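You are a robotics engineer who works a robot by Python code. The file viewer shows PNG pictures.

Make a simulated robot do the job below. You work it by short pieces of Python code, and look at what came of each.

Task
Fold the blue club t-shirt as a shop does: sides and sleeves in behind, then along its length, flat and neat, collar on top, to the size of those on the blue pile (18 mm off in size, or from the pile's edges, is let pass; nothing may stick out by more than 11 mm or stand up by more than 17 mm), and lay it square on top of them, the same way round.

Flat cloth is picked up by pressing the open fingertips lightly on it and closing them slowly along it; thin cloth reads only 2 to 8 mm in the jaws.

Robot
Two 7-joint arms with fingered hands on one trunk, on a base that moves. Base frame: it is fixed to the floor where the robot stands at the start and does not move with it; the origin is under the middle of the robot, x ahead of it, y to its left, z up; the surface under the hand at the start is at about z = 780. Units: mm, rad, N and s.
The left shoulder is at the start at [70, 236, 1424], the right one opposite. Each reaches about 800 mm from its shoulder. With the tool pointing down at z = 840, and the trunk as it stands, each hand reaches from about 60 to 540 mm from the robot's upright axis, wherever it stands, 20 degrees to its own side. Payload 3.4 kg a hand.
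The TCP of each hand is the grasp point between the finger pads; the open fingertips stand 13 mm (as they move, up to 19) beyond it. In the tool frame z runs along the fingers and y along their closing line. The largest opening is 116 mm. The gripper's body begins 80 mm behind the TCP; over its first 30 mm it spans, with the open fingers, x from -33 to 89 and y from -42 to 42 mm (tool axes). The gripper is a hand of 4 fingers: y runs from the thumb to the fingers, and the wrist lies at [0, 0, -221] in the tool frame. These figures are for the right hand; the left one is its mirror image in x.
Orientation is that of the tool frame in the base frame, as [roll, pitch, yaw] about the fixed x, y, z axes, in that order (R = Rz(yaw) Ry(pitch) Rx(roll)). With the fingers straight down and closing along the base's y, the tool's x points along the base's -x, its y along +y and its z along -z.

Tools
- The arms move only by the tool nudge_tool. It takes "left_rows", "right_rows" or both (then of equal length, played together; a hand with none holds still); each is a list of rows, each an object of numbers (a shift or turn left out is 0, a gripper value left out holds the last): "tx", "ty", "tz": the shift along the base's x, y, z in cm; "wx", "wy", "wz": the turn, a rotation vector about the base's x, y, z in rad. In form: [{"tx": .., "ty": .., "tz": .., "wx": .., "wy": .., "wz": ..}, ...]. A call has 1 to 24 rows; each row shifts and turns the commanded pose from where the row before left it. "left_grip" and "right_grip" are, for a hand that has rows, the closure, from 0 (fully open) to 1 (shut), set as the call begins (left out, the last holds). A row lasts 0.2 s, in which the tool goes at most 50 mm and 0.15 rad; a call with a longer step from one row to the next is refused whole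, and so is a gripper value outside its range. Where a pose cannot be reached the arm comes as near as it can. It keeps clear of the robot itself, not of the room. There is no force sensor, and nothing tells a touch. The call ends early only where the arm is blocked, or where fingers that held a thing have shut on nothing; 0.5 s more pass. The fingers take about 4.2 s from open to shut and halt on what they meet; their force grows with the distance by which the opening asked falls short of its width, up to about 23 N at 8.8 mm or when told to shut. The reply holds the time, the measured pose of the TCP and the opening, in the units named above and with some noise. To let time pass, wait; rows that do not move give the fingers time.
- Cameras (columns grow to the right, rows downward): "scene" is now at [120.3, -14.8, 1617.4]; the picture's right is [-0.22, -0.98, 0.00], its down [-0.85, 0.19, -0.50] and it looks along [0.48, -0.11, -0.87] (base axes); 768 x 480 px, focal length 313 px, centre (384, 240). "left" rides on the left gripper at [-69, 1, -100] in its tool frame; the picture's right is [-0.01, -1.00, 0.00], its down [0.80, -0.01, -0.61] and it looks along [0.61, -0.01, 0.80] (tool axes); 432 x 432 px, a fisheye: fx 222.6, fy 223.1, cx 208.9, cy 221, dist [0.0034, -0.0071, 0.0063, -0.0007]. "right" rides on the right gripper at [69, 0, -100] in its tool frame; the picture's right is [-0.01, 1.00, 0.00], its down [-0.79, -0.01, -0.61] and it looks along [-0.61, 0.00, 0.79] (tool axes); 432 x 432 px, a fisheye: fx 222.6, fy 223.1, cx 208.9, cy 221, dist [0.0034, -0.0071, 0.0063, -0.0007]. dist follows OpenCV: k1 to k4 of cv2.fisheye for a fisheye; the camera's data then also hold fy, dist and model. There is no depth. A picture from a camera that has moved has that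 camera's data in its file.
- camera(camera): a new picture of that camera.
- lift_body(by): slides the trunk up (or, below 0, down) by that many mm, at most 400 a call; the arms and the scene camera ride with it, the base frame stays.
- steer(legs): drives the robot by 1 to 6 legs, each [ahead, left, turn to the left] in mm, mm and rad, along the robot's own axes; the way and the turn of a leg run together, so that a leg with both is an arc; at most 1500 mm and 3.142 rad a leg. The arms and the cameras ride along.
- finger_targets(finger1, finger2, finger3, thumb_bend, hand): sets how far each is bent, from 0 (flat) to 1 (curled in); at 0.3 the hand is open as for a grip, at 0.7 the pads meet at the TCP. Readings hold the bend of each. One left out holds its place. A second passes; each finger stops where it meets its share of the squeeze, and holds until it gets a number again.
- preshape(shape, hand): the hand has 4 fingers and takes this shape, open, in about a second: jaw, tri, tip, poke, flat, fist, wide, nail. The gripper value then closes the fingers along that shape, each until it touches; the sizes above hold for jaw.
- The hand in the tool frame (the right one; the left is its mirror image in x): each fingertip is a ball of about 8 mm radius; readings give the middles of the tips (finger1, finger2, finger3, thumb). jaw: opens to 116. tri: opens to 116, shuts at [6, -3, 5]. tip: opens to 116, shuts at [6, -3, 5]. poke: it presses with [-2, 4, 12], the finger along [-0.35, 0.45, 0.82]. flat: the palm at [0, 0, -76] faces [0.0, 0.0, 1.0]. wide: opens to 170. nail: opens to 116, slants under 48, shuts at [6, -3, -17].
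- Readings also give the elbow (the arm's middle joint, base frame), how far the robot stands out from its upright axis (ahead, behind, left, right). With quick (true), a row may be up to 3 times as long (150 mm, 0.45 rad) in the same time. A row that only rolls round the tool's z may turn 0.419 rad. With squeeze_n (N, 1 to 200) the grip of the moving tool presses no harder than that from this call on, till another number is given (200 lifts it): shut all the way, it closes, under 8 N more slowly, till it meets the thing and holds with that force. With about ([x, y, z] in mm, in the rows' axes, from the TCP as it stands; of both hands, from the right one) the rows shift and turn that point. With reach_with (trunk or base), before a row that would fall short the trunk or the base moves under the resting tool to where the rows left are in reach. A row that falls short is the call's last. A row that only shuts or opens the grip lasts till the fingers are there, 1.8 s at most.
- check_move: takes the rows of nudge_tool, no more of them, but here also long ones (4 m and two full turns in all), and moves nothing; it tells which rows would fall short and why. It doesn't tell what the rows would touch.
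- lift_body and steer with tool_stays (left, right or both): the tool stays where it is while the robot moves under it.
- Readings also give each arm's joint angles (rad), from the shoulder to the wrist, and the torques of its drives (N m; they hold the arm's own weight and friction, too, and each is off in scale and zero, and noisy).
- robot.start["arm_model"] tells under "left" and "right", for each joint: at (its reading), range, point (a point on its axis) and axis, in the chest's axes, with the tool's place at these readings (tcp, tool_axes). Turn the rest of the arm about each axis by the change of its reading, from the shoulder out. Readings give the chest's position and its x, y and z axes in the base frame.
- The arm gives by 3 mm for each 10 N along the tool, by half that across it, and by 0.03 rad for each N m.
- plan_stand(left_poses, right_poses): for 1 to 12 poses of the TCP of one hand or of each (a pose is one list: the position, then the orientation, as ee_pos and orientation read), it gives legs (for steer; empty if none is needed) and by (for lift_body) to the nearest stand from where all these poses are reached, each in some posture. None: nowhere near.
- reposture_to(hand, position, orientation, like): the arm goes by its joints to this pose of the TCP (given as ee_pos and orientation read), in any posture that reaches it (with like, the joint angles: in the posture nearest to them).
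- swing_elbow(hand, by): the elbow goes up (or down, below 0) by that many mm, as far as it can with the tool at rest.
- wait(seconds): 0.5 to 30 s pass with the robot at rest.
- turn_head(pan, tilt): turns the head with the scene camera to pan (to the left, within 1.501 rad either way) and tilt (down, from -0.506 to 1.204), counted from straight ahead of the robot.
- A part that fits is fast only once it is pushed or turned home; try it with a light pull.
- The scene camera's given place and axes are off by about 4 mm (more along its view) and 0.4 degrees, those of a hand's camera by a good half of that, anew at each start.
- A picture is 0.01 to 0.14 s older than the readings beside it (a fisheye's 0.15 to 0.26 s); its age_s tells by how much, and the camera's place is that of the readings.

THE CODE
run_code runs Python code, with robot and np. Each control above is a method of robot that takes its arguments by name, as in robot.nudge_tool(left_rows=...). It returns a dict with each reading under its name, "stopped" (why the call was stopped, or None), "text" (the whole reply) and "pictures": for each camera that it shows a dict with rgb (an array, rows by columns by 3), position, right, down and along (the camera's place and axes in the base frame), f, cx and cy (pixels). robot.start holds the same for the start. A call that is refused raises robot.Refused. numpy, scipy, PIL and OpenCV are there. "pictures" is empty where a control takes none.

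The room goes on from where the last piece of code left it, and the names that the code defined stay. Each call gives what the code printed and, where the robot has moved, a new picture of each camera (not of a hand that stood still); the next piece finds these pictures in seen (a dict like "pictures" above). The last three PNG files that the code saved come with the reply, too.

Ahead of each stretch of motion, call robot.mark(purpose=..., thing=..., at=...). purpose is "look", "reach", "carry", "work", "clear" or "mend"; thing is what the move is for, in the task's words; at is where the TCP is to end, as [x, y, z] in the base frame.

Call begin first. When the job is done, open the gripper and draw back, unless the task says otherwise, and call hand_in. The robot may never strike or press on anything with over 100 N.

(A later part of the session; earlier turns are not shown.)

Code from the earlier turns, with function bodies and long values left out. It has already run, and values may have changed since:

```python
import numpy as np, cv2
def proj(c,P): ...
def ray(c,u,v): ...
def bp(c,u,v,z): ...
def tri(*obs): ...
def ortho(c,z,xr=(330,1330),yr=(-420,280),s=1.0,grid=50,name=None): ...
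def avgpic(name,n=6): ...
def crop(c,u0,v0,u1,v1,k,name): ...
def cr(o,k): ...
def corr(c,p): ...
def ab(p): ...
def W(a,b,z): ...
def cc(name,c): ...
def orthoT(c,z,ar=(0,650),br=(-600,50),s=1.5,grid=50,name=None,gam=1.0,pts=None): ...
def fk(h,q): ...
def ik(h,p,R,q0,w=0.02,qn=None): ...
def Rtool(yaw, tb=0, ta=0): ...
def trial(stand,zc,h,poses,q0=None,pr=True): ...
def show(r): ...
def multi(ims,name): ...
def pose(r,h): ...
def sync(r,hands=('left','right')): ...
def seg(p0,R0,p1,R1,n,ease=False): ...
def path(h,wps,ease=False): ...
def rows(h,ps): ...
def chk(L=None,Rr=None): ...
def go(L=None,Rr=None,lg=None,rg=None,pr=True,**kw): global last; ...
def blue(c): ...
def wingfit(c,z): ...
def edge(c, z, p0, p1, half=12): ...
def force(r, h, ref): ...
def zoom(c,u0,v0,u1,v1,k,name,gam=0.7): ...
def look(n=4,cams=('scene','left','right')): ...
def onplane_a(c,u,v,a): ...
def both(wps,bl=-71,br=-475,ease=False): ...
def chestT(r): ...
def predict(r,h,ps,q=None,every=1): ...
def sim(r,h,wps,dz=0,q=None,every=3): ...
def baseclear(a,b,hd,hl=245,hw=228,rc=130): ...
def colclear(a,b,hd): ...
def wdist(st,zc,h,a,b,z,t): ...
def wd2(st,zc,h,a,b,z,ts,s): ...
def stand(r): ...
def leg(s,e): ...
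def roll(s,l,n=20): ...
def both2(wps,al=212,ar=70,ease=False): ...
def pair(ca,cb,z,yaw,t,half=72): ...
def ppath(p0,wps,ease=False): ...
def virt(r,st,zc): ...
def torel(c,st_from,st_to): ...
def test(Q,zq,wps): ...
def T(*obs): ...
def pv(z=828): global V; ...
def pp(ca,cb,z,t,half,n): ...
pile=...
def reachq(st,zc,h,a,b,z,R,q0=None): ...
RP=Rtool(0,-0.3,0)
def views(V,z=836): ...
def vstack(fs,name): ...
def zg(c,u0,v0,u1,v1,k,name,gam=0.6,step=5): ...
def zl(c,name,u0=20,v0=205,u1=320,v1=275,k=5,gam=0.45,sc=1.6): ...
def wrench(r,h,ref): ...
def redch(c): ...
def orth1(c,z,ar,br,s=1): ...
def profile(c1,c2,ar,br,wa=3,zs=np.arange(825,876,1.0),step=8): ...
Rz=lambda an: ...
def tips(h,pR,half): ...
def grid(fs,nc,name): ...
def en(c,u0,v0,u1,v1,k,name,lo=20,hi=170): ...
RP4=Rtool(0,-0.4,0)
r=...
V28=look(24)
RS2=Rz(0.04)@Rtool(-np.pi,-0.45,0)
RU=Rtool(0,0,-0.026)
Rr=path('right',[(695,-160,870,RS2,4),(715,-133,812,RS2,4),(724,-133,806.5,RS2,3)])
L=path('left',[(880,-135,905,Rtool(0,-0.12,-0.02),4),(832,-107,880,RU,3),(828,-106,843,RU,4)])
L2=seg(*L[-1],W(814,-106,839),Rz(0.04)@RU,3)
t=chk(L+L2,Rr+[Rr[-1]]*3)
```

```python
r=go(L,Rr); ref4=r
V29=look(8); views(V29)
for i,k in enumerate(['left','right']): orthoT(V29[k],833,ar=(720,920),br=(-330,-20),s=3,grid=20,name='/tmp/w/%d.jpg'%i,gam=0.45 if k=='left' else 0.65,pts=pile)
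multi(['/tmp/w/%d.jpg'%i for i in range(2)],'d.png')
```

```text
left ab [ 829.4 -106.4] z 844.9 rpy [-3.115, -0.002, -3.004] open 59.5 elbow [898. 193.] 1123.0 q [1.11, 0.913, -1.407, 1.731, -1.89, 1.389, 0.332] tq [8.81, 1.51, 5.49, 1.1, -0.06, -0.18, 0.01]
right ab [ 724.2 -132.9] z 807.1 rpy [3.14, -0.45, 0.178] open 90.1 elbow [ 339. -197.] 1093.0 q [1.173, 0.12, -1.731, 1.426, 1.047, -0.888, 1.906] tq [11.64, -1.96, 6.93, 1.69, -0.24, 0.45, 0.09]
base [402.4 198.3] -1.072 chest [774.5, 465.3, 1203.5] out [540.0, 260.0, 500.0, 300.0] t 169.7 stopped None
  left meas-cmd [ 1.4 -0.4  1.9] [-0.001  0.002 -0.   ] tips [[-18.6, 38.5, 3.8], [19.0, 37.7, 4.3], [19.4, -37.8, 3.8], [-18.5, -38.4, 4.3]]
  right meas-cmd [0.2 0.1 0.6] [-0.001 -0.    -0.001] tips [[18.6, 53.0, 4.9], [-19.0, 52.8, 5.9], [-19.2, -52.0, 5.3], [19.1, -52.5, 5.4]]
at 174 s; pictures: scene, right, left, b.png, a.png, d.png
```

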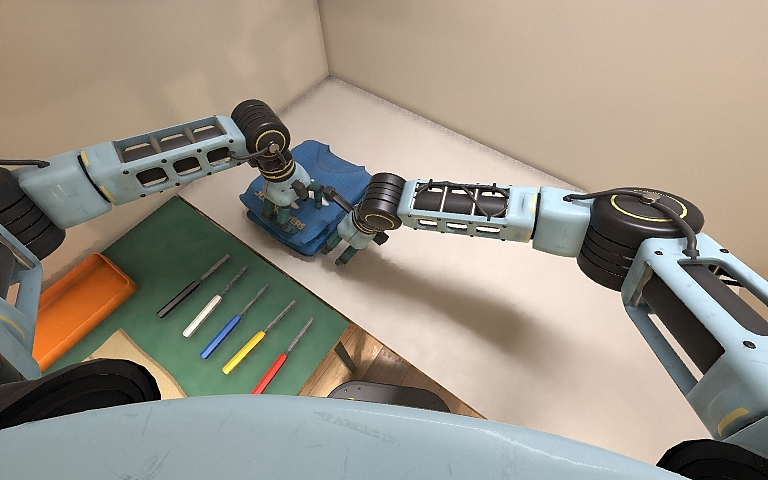

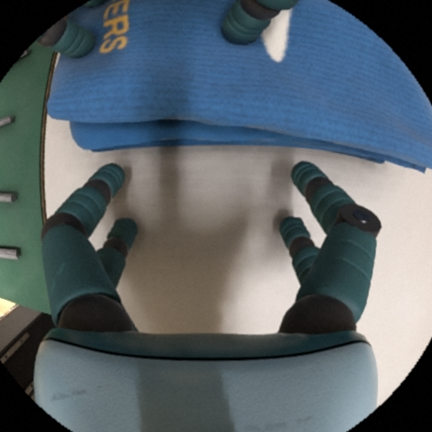

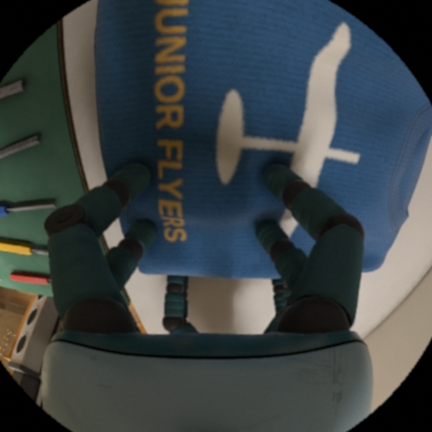

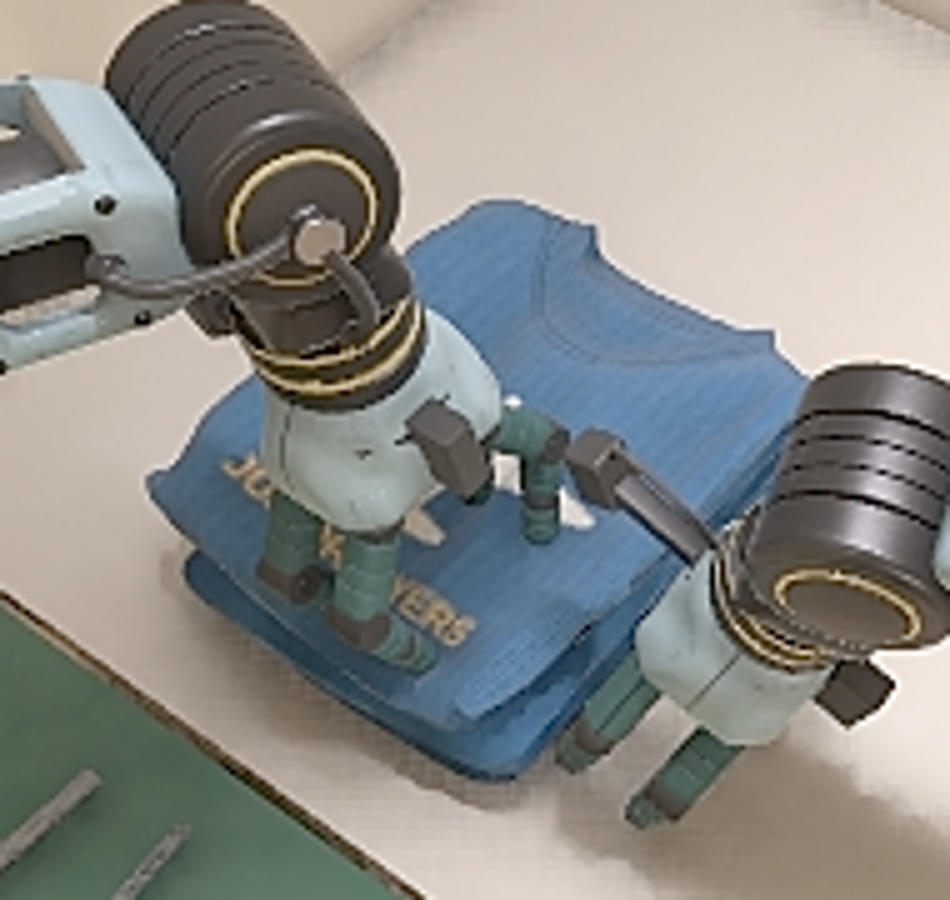

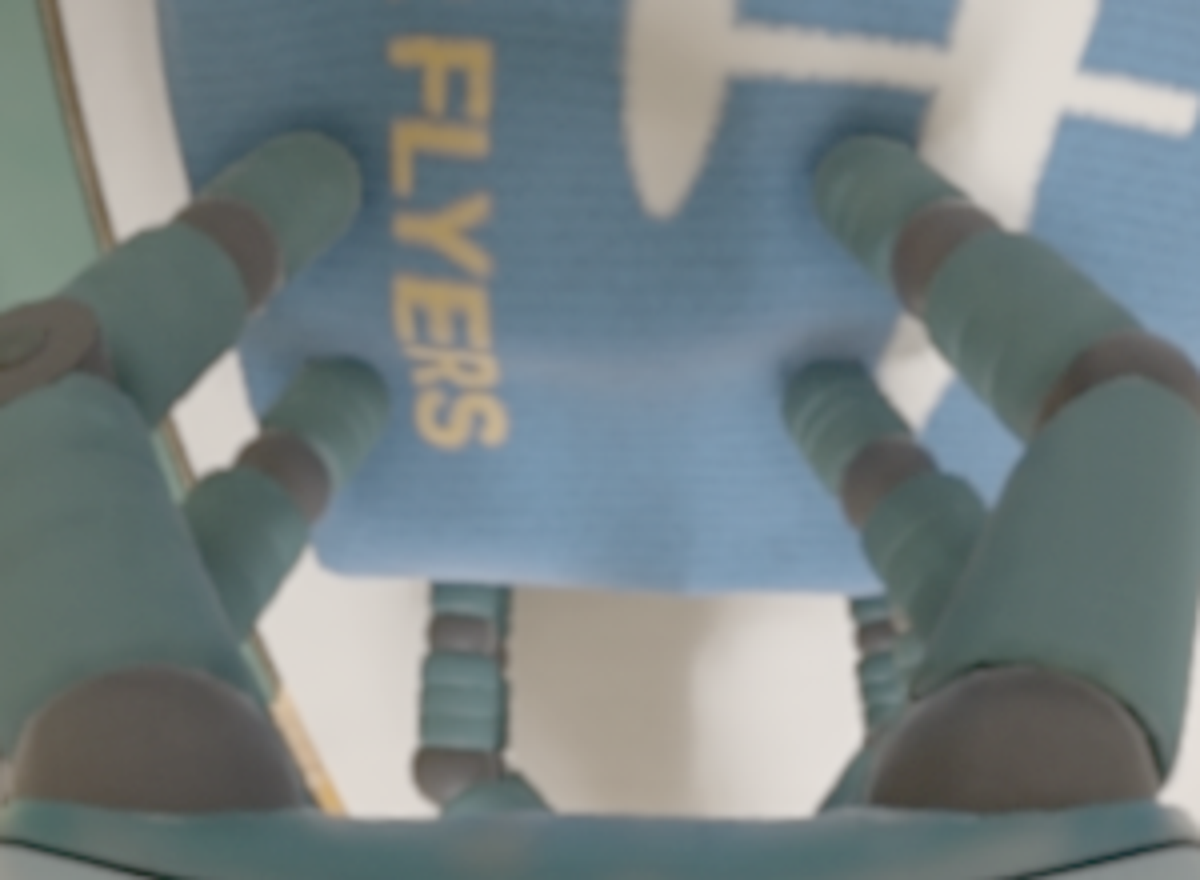

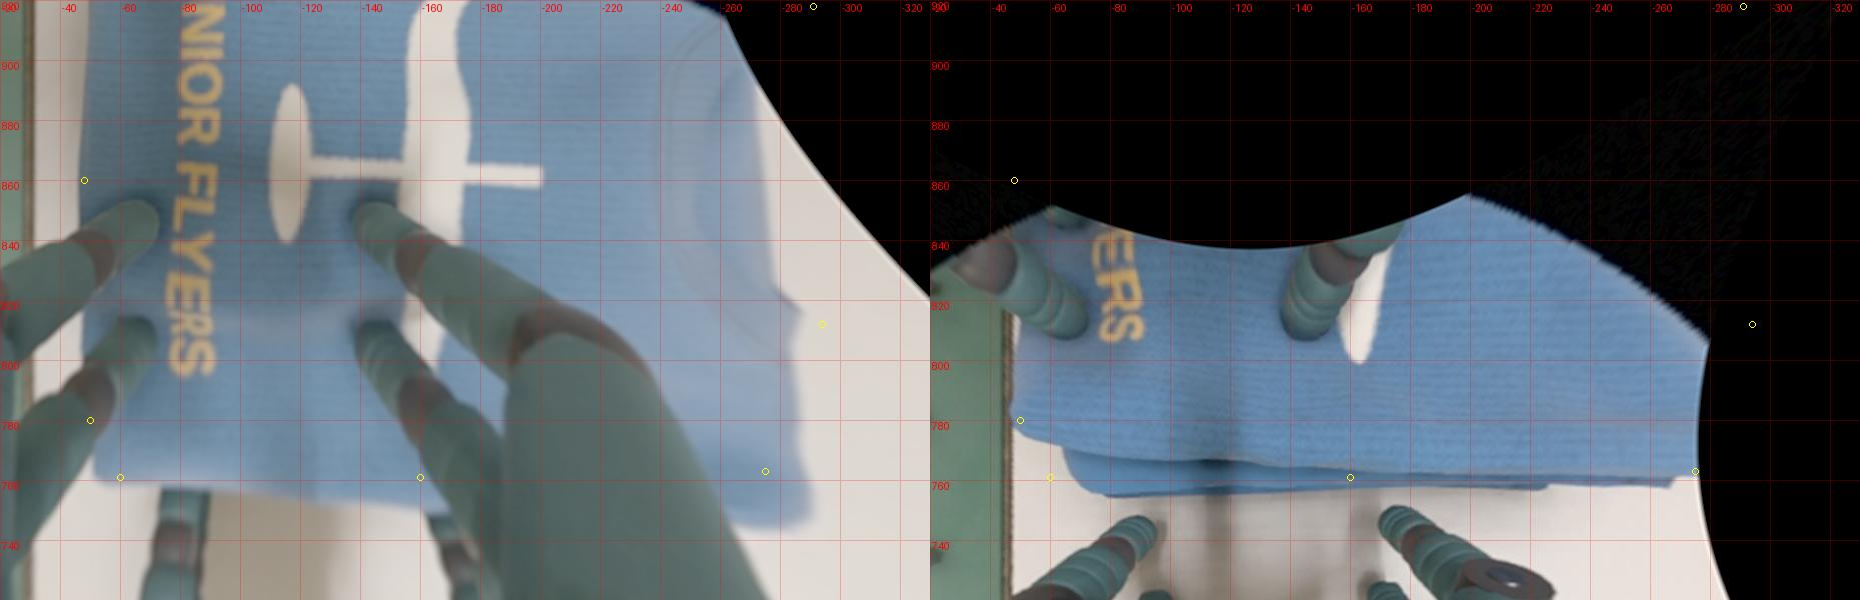

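```python
L=path('left',[(828,-106,839,RU,2)])
r=go(L,None); F=wrench(r,'left',ref4); print('press',F)
L=path('left',[(816,-106,839,Rz(0.04)@RU,5)])
r=go(L,None); print(wrench(r,'left',ref4),wrench(r,'right',ref4))
V30=look(8); views(V30)
for i,k in enumerate(['left','right']): orthoT(V30[k],833,ar=(720,920),br=(-330,-20),s=3,grid=20,name='/tmp/w/%d.jpg'%i,gam=0.45 if k=='left' else 0.65,pts=pile)
multi(['/tmp/w/%d.jpg'%i for i in range(2)],'d.png')
```

```text
left ab [ 828.7 -107. ] z 842.5 rpy [-3.119, -0.003, -3.004] open 60.1 elbow [897. 191.] 1122.0 q [1.107, 0.904, -1.408, 1.721, -1.89, 1.388, 0.326] tq [7.75, 0.5, 4.42, 1.05, 0.11, -0.39, 0.02]
right ab [ 724.2 -132.7] z 807.1 rpy [3.14, -0.45, 0.178] open 90.1 elbow [ 339. -197.] 1093.0 q [1.173, 0.12, -1.731, 1.424, 1.047, -0.888, 1.906] tq [12.04, -1.87, 6.63, 1.7, -0.26, 0.4, 0.13]
base [402.5 198.3] -1.072 chest [774.1, 465.7, 1203.5] out [540.0, 260.0, 500.0, 300.0] t 175.1 stopped None
  left meas-cmd [ 0.7 -1.   3.5] [ 0.003  0.003 -0.   ] tips [[-18.6, 38.5, 3.8], [19.0, 37.7, 4.3], [19.4, -37.8, 3.8], [-18.5, -38.4, 4.3]]
  right meas-cmd [0.2 0.3 0.6] [-0.001 -0.    -0.001] tips [[18.6, 53.0, 4.9], [-19.0, 52.8, 5.9], [-19.2, -52.0, 5.3], [19.1, -52.5, 5.4]]
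press [1.2 1.4 3.8]
left ab [ 818.4 -106.6] z 842.0 rpy [-3.119, -0.002, -2.971] open 60.3 elbow [896. 189.] 1120.0 q [1.101, 0.895, -1.41, 1.745, -1.904, 1.396, 0.396] tq [6.58, -0.43, 3.99, 2.28, 0.75, -0.45, 0.13]
right ab [ 724.4 -132.8] z 807.1 rpy [3.14, -0.45, 0.178] open 90.1 elbow [ 339. -197.] 1093.0 q [1.173, 0.12, -1.731, 1.426, 1.045, -0.888, 1.908] tq [12.02, -1.31, 6.79, 1.85, -0.27, 0.43, 0.12]
base [402.5 198.3] -1.072 chest [774.7, 465.6, 1203.5] out [540.0, 260.0, 500.0, 300.0] t 176.7 stopped None
  left meas-cmd [ 2.4 -0.6  3. ] [ 0.003  0.002 -0.007] tips [[-18.6, 38.5, 3.8], [18.4, 37.1, 3.9], [19.3, -37.8, 4.5], [-17.7, -37.8, 4.1]]
  right meas-cmd [0.4 0.2 0.6] [-0.001 -0.    -0.001] tips [[18.6, 53.0, 4.9], [-19.0, 52.8, 5.9], [-19.2, -52.0, 5.3], [19.1, -52.5, 5.4]]
[ 4.3 -0.1  3.7] [ 2.2  0.3 -1.6]
at 177 s; pictures: scene, left, b.png, a.png, d.png
```

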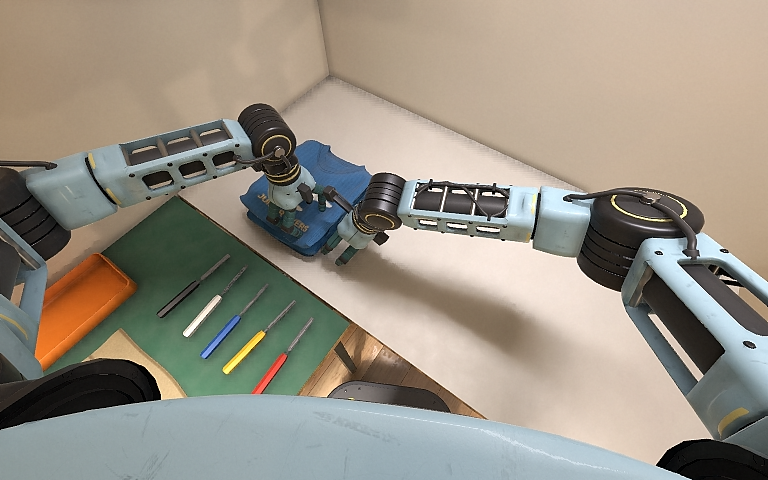

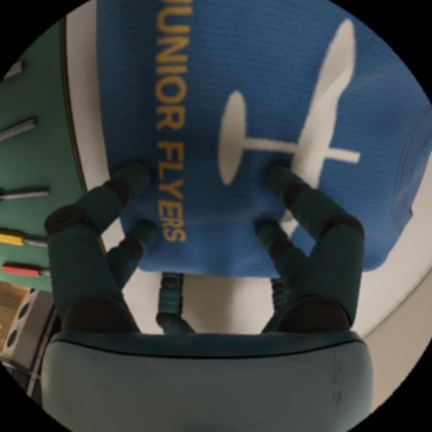

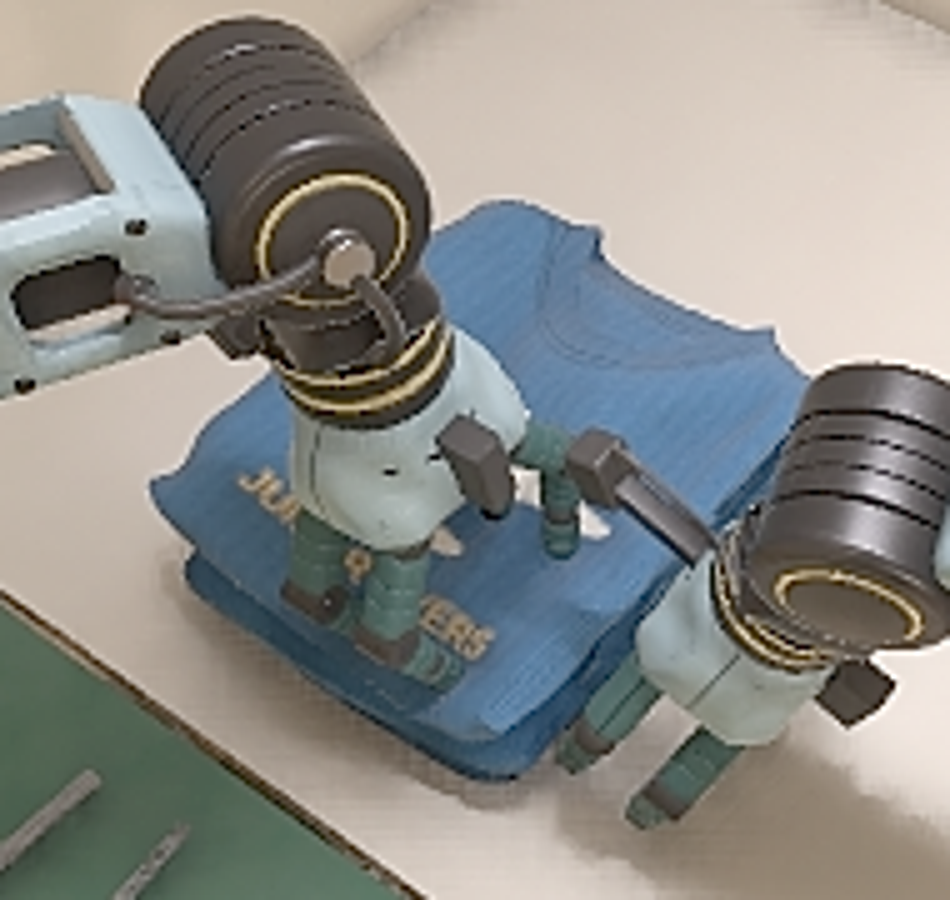

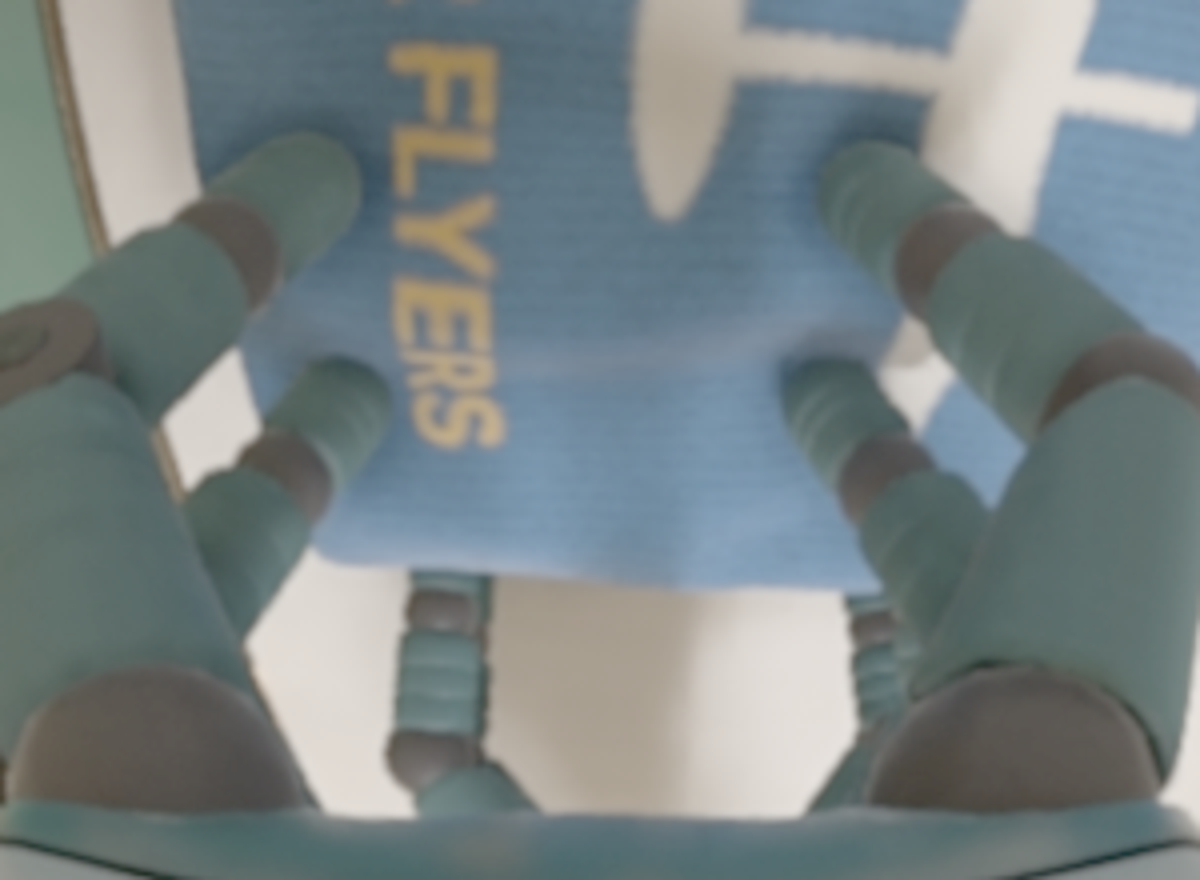

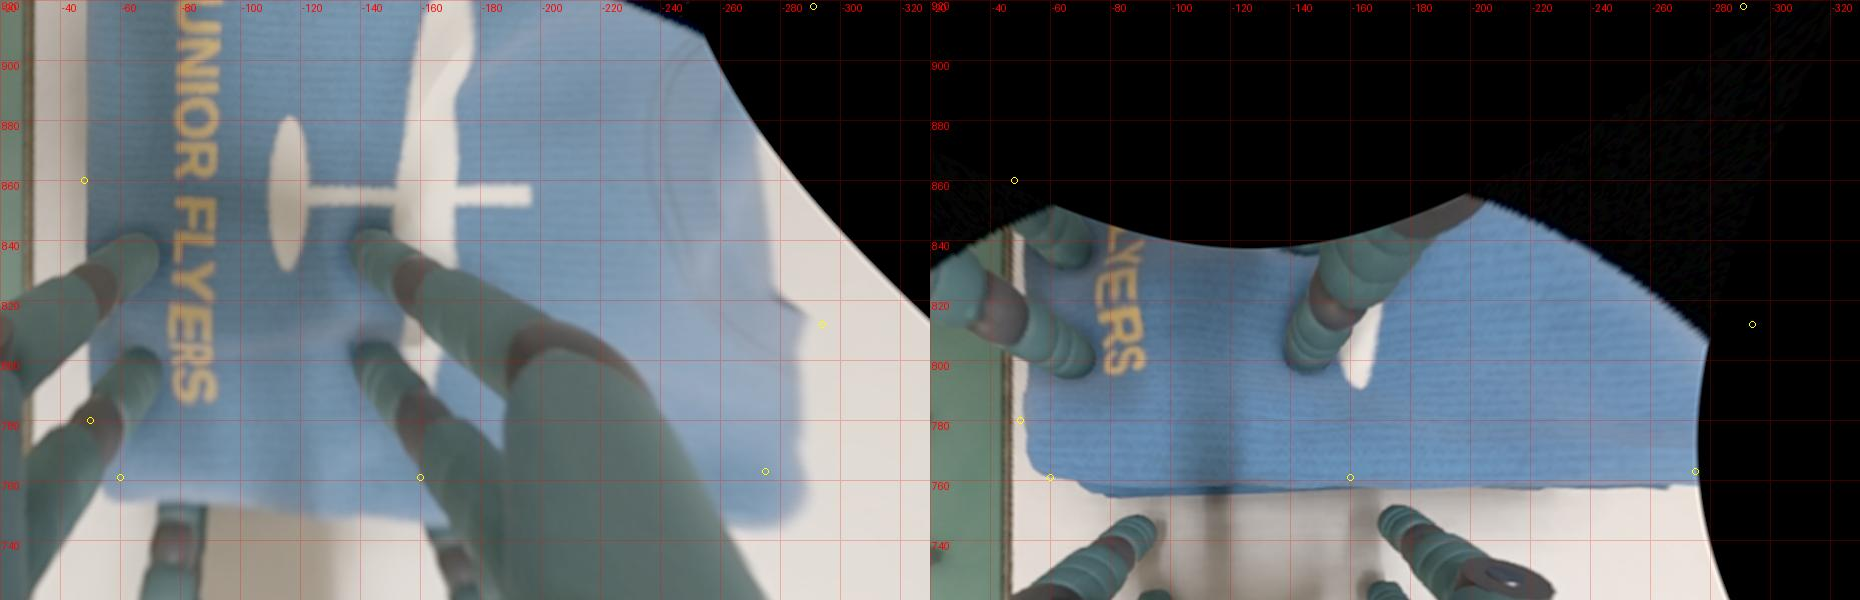

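```python
robot.mark(purpose='clear',thing='blue club t-shirt',at=[float(x) for x in W(935,-170,925)])
RL=Rz(0.04)@RU
L=path('left',[(817,-106,848,RL,2),(822,-108,880,RL,2),(880,-140,915,Rtool(0,-0.15,-0.01),2),(935,-170,925,RP,3)])
t=chk(L)
if 'every row is in reach' in t:
    r=go(L,None)
    V31=look(16); views(V31)
    orthoT(V31['left'],833,ar=(730,1000),br=(-330,-20),s=3,grid=20,name='/tmp/w/0.jpg',gam=0.42,pts=pile)
    orthoT(V31['right'],833,ar=(730,1000),br=(-330,-20),s=3,grid=20,name='/tmp/w/1.jpg',gam=0.65,pts=pile)
    multi(['/tmp/w/%d.jpg'%i for i in range(2)],'d.png')
    print('wing  s-l',profile(V31['scene'],V31['left'],(790,945),(-182,-138),step=6))
```

```text
every row is in reach
left fingertips at the last pose, as now bent (base frame): [[1367.0, 213.0, 927.0], [1331.0, 208.0, 915.0], [1342.0, 133.0, 915.0], [1377.0, 138.0, 927.0]]
left ab [ 935.6 -170.5] z 925.0 rpy [-3.142, 0.302, -3.0] open 59.8 elbow [886. 136.] 1155.0 q [1.332, 0.735, -1.417, 1.395, -2.044, 1.58, 0.166] tq [12.22, 1.39, 6.17, 1.1, -0.32, -0.05, 0.05]
right ab [ 724.4 -133. ] z 807.1 rpy [3.14, -0.45, 0.178] open 90.1 elbow [ 339. -197.] 1093.0 q [1.173, 0.12, -1.731, 1.428, 1.044, -0.888, 1.909] tq [11.98, -1.47, 6.76, 1.82, -0.25, 0.43, 0.11]
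base [402.4 198.3] -1.072 chest [774.9, 464.7, 1203.4] out [650.0, 260.0, 470.0, 300.0] t 179.9 stopped None
  left meas-cmd [ 0.6 -0.5  0. ] [ 0.    -0.002  0.004] tips [[-18.6, 38.5, 3.8], [18.4, 37.1, 3.9], [18.4, -38.0, 4.1], [-19.3, -38.2, 4.6]]
  right meas-cmd [ 0.4 -0.   0.6] [-0.001 -0.    -0.001] tips [[18.6, 53.0, 4.9], [-19.0, 52.8, 5.9], [-19.2, -52.0, 5.3], [19.1, -52.5, 5.4]]
wing  s-l [(793, 841, 0.47), (799, 841, 0.5), (805, 844, 0.5), (811, 846, 0.6), (817, 850, 0.71), (823, 851, 0.95), (829, 850, 0.99), (835, 849, 0.98), (841, 846, 0.98), (847, 844, 0.98), (853, 842, 0.91), (859, 842, 0.69), (865, 844, 0.92), (871, 845, 0.99), (877, 845, 0.99), (883, 845, 0.97), (889, 844, 0.98), (895, 844, 0.99), (901, 845, 0.99), (907, 847, 0.98), (913, 848, 0.99), (919, 849, 0.99), (925, 849, 0.98), (931, 849, 0.92), (937, 861, 0.65)]
at 180 s; pictures: scene, left, b.png, a.png, d.png
```

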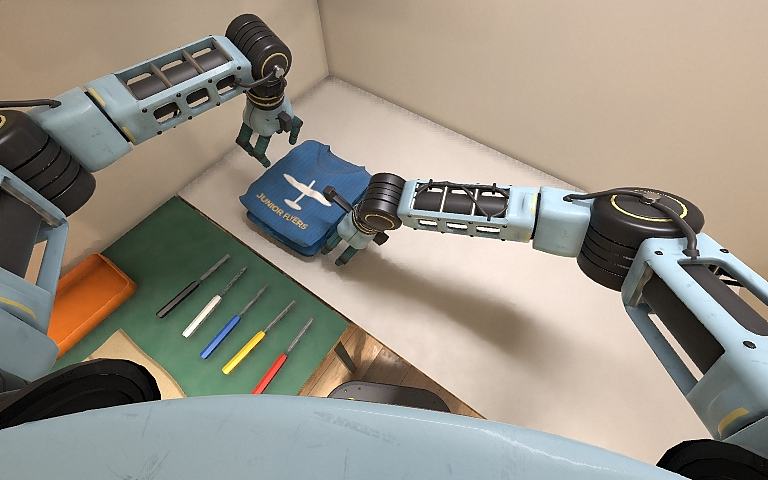

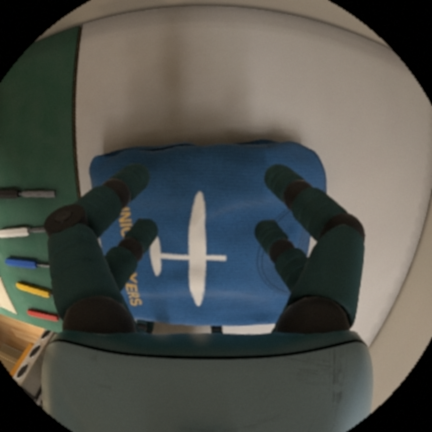

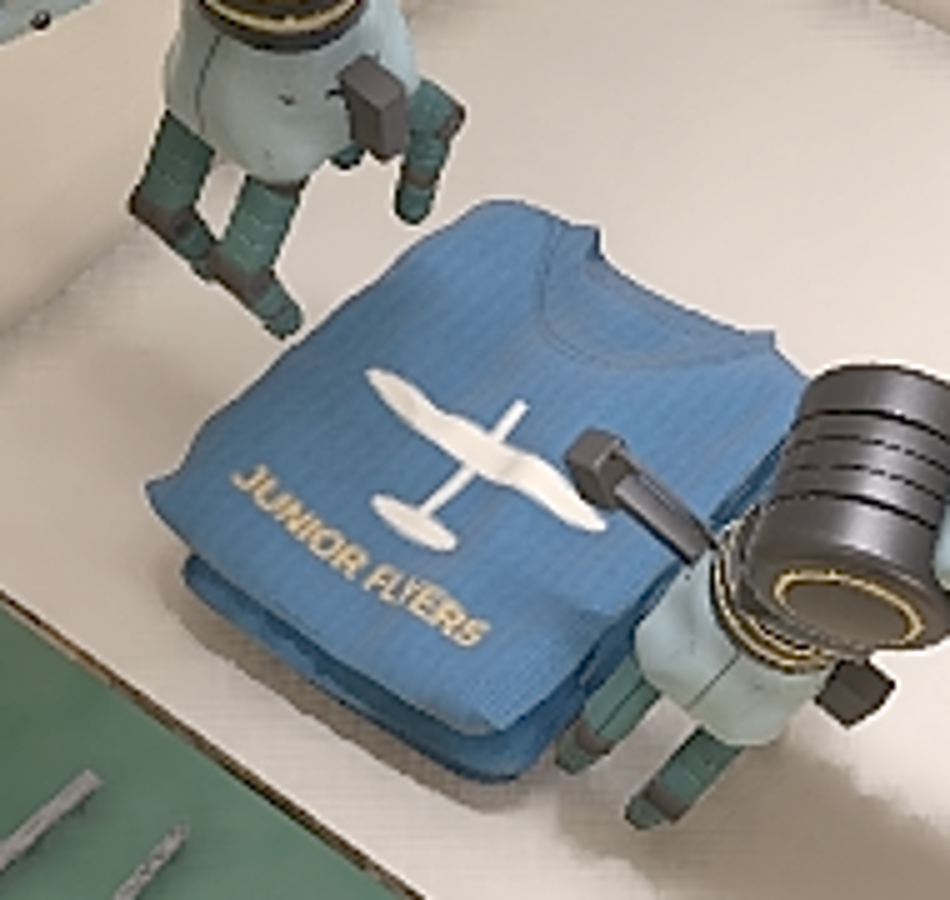

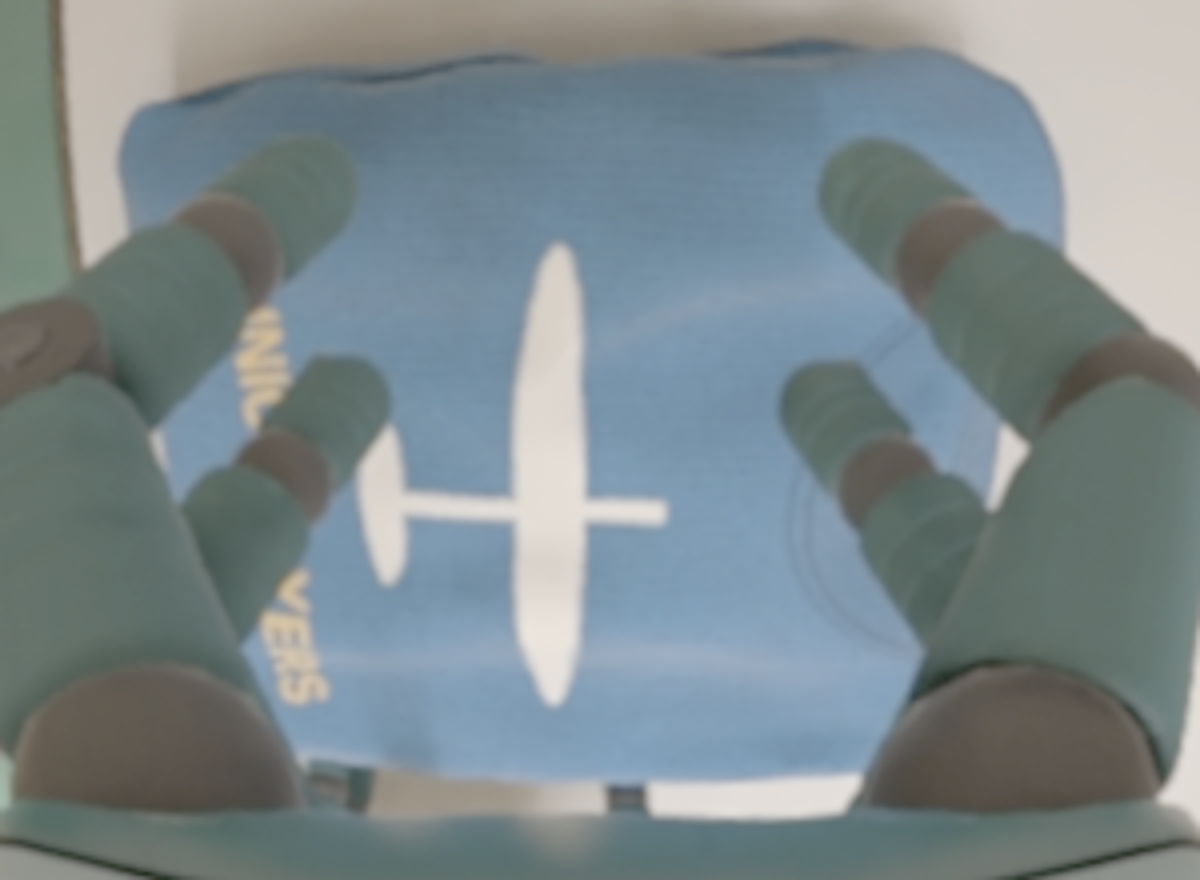

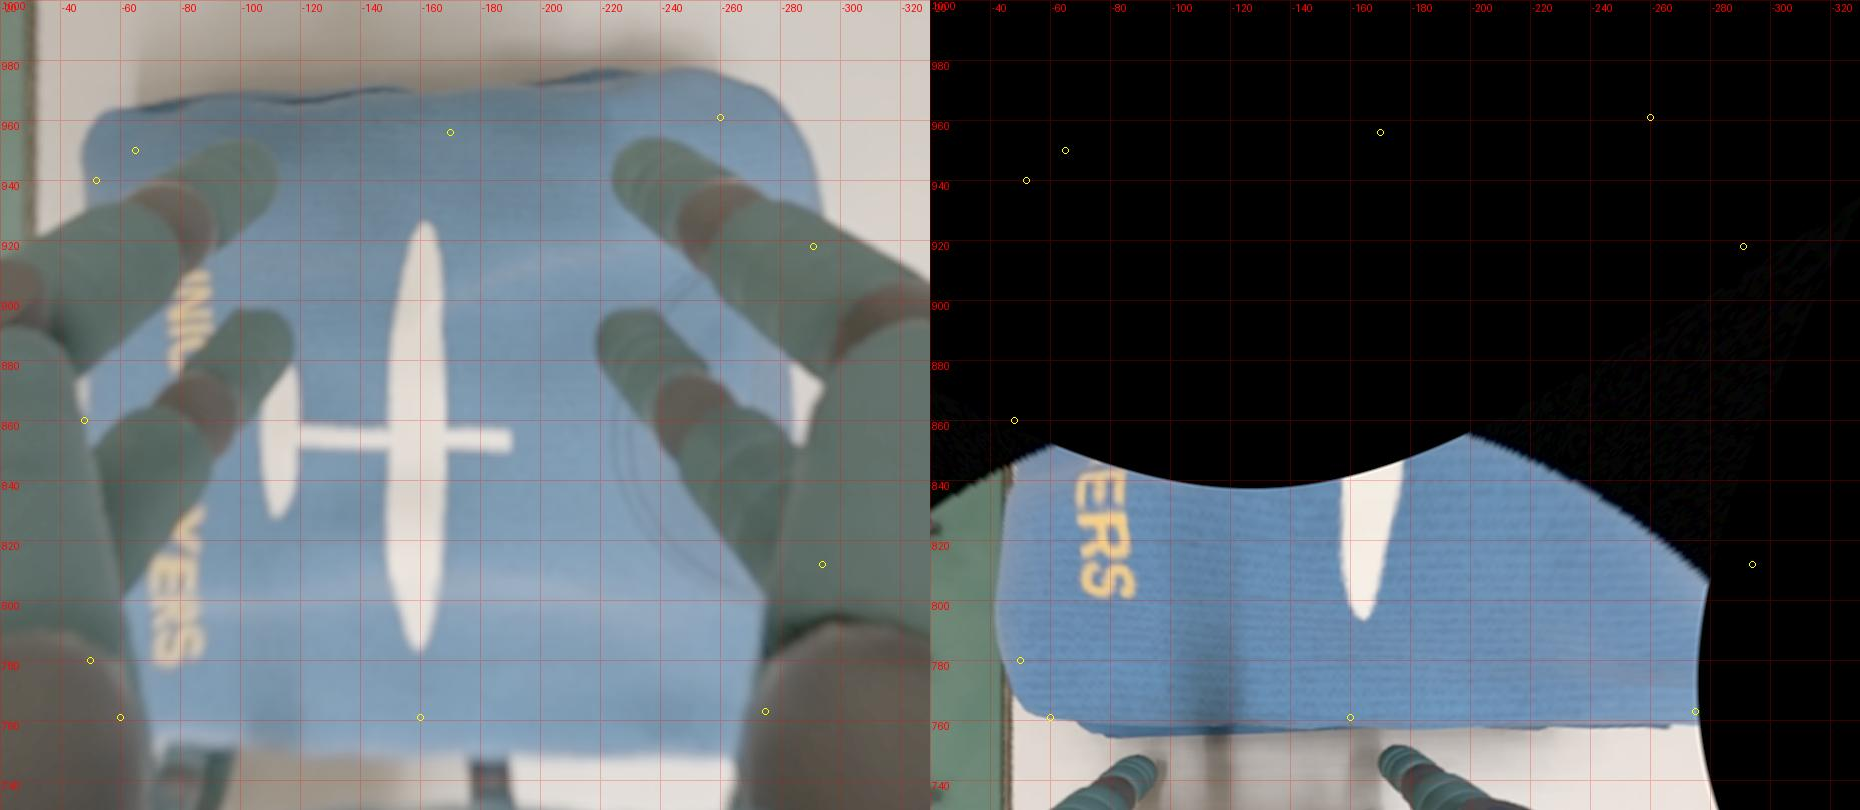

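```python
RP5=Rtool(0,-0.48,0); RQ3=Rtool(-np.pi,-0.3,0)
L=path('left',[(985,-205,895,Rtool(0,-0.4,0),4),(1004,-230,860,RP5,3),(1003,-234,837,RP5,3),(988,-234,837,RP5,3),(980,-234,841.5,RP5,3)])
Rr=path('right',[(714,-150,820,Rtool(-np.pi,-0.41,0),2),(712,-225,828,RQ3,5),(718,-240,825,RQ3,3),(731,-240,825,RQ3,3),(742,-240,828.5,RQ3,3)])
for i in (9,12,15): print(tips('left',L[i],23)[:2],tips('right',Rr[i],25)[:2])
predict(r,'left',L,every=5); predict(r,'right',Rr,every=8)
t=chk(L,Rr)
```

```text
[array([ 988.5, -211. ,  823.8]), array([ 988.5, -257. ,  823.8])] [array([ 737.6, -265. ,  825.8]), array([ 737.6, -215. ,  825.8])]
[array([ 973.5, -211. ,  823.8]), array([ 973.5, -257. ,  823.8])] [array([ 750.6, -265. ,  825.8]), array([ 750.6, -215. ,  825.8])]
[array([ 965.5, -211. ,  828.3]), array([ 965.5, -257. ,  828.3])] [array([ 761.6, -265. ,  829.3]), array([ 761.6, -215. ,  829.3])]
left [ 991. -213.] 883 err 0 [ 1.31  0.49 -1.49  0.91 -2.16  1.39  0.01] elbow [850.  82.] 1141
left [1003. -234.] 837 err 0 [ 1.26  0.23 -1.51  0.45 -2.19  1.2  -0.11] elbow [797.  39.] 1121
left [ 983. -234.] 840 err 0 [ 1.26  0.31 -1.53  0.64 -2.21  1.27  0.  ] elbow [812.  51.] 1121
left [ 980. -234.] 842 err 0 [ 1.26  0.31 -1.53  0.67 -2.22  1.28  0.02] elbow [814.  52.] 1122
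right [ 714. -230.] 827 err 0 [ 1.25  0.08 -1.64  1.1   1.32 -1.04  1.55] elbow [ 355. -197.] 1114
right [ 742. -240.] 828 err 0 [ 1.24 -0.07 -1.61  0.85  1.37 -1.05  1.43] elbow [ 388. -175.] 1115
every row is in reach
left fingertips at the last pose, as now bent (base frame): [[1420.0, 156.0, 847.0], [1386.0, 151.0, 829.0], [1397.0, 76.0, 829.0], [1430.0, 81.0, 847.0]]
right fingertips at the last pose, as now bent (base frame): [[1197.0, 28.0, 830.0], [1162.0, 23.0, 818.0], [1147.0, 127.0, 818.0], [1183.0, 133.0, 830.0]]
at 180 s; pictures: scene
```

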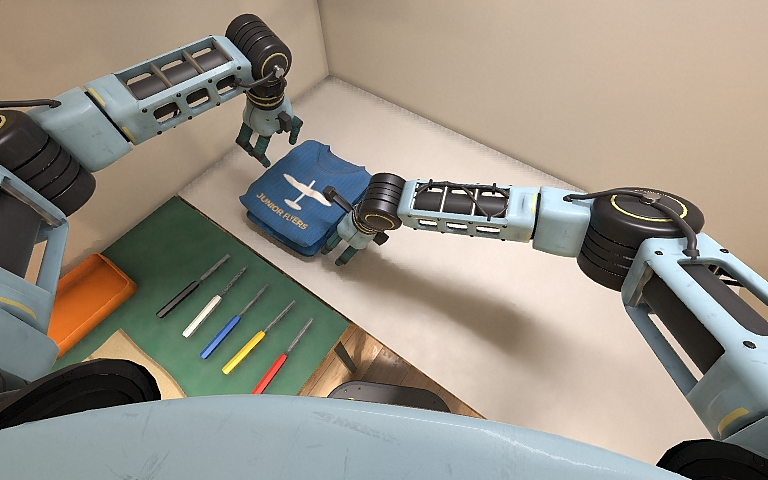

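```python
robot.mark(purpose='work',thing='blue club t-shirt: nudge the shoulders in to the pile\'s width',at=[float(x) for x in W(980,-234,841.5)])
r0=r; r=go(L,Rr,lg=0.74,rg=0.70)
V32=look(8); views(V32)
orthoT(V32['right'],830,ar=(720,830),br=(-330,-20),s=4,grid=10,name='/tmp/w/0.jpg',gam=0.6,pts=pile)
orthoT(V32['left'],830,ar=(890,1000),br=(-330,-20),s=4,grid=10,name='/tmp/w/1.jpg',gam=0.35,pts=pile)
vstack(['/tmp/w/1.jpg','/tmp/w/0.jpg'],'d.png')
```

```text
left ab [ 980.6 -235.9] z 840.8 rpy [3.142, 0.483, -3.0] open 29.8 elbow [815.  54.] 1122.0 q [1.258, 0.328, -1.529, 0.698, -2.222, 1.288, 0.037] tq [15.05, 0.64, 3.7, 0.62, -0.34, 0.08, 0.04]
right ab [ 742.4 -239.8] z 828.7 rpy [-3.136, -0.3, 0.134] open 34.2 elbow [ 384. -178.] 1115.0 q [1.243, -0.054, -1.607, 0.883, 1.365, -1.051, 1.45] tq [13.65, -1.5, 5.22, 1.44, -0.21, 0.42, 0.15]
base [402.4 198.3] -1.072 chest [774.8, 464.1, 1203.6] out [720.0, 260.0, 360.0, 290.0] t 183.6 stopped None
  left meas-cmd [ 0.6 -1.9 -0.7] [-0.    -0.003  0.003] tips [[-18.8, 23.1, 4.2], [19.2, 23.3, 4.9], [18.4, -22.9, 4.8], [-19.0, -22.8, 4.6]]
  right meas-cmd [0.4 0.2 0.2] [ 0.005 -0.    -0.002] tips [[19.5, 26.2, 4.8], [-18.6, 24.9, 4.8], [-19.0, -24.8, 4.9], [18.4, -25.3, 5.5]]
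at 188 s; pictures: scene, right, left, b.png, a.png, d.png
```

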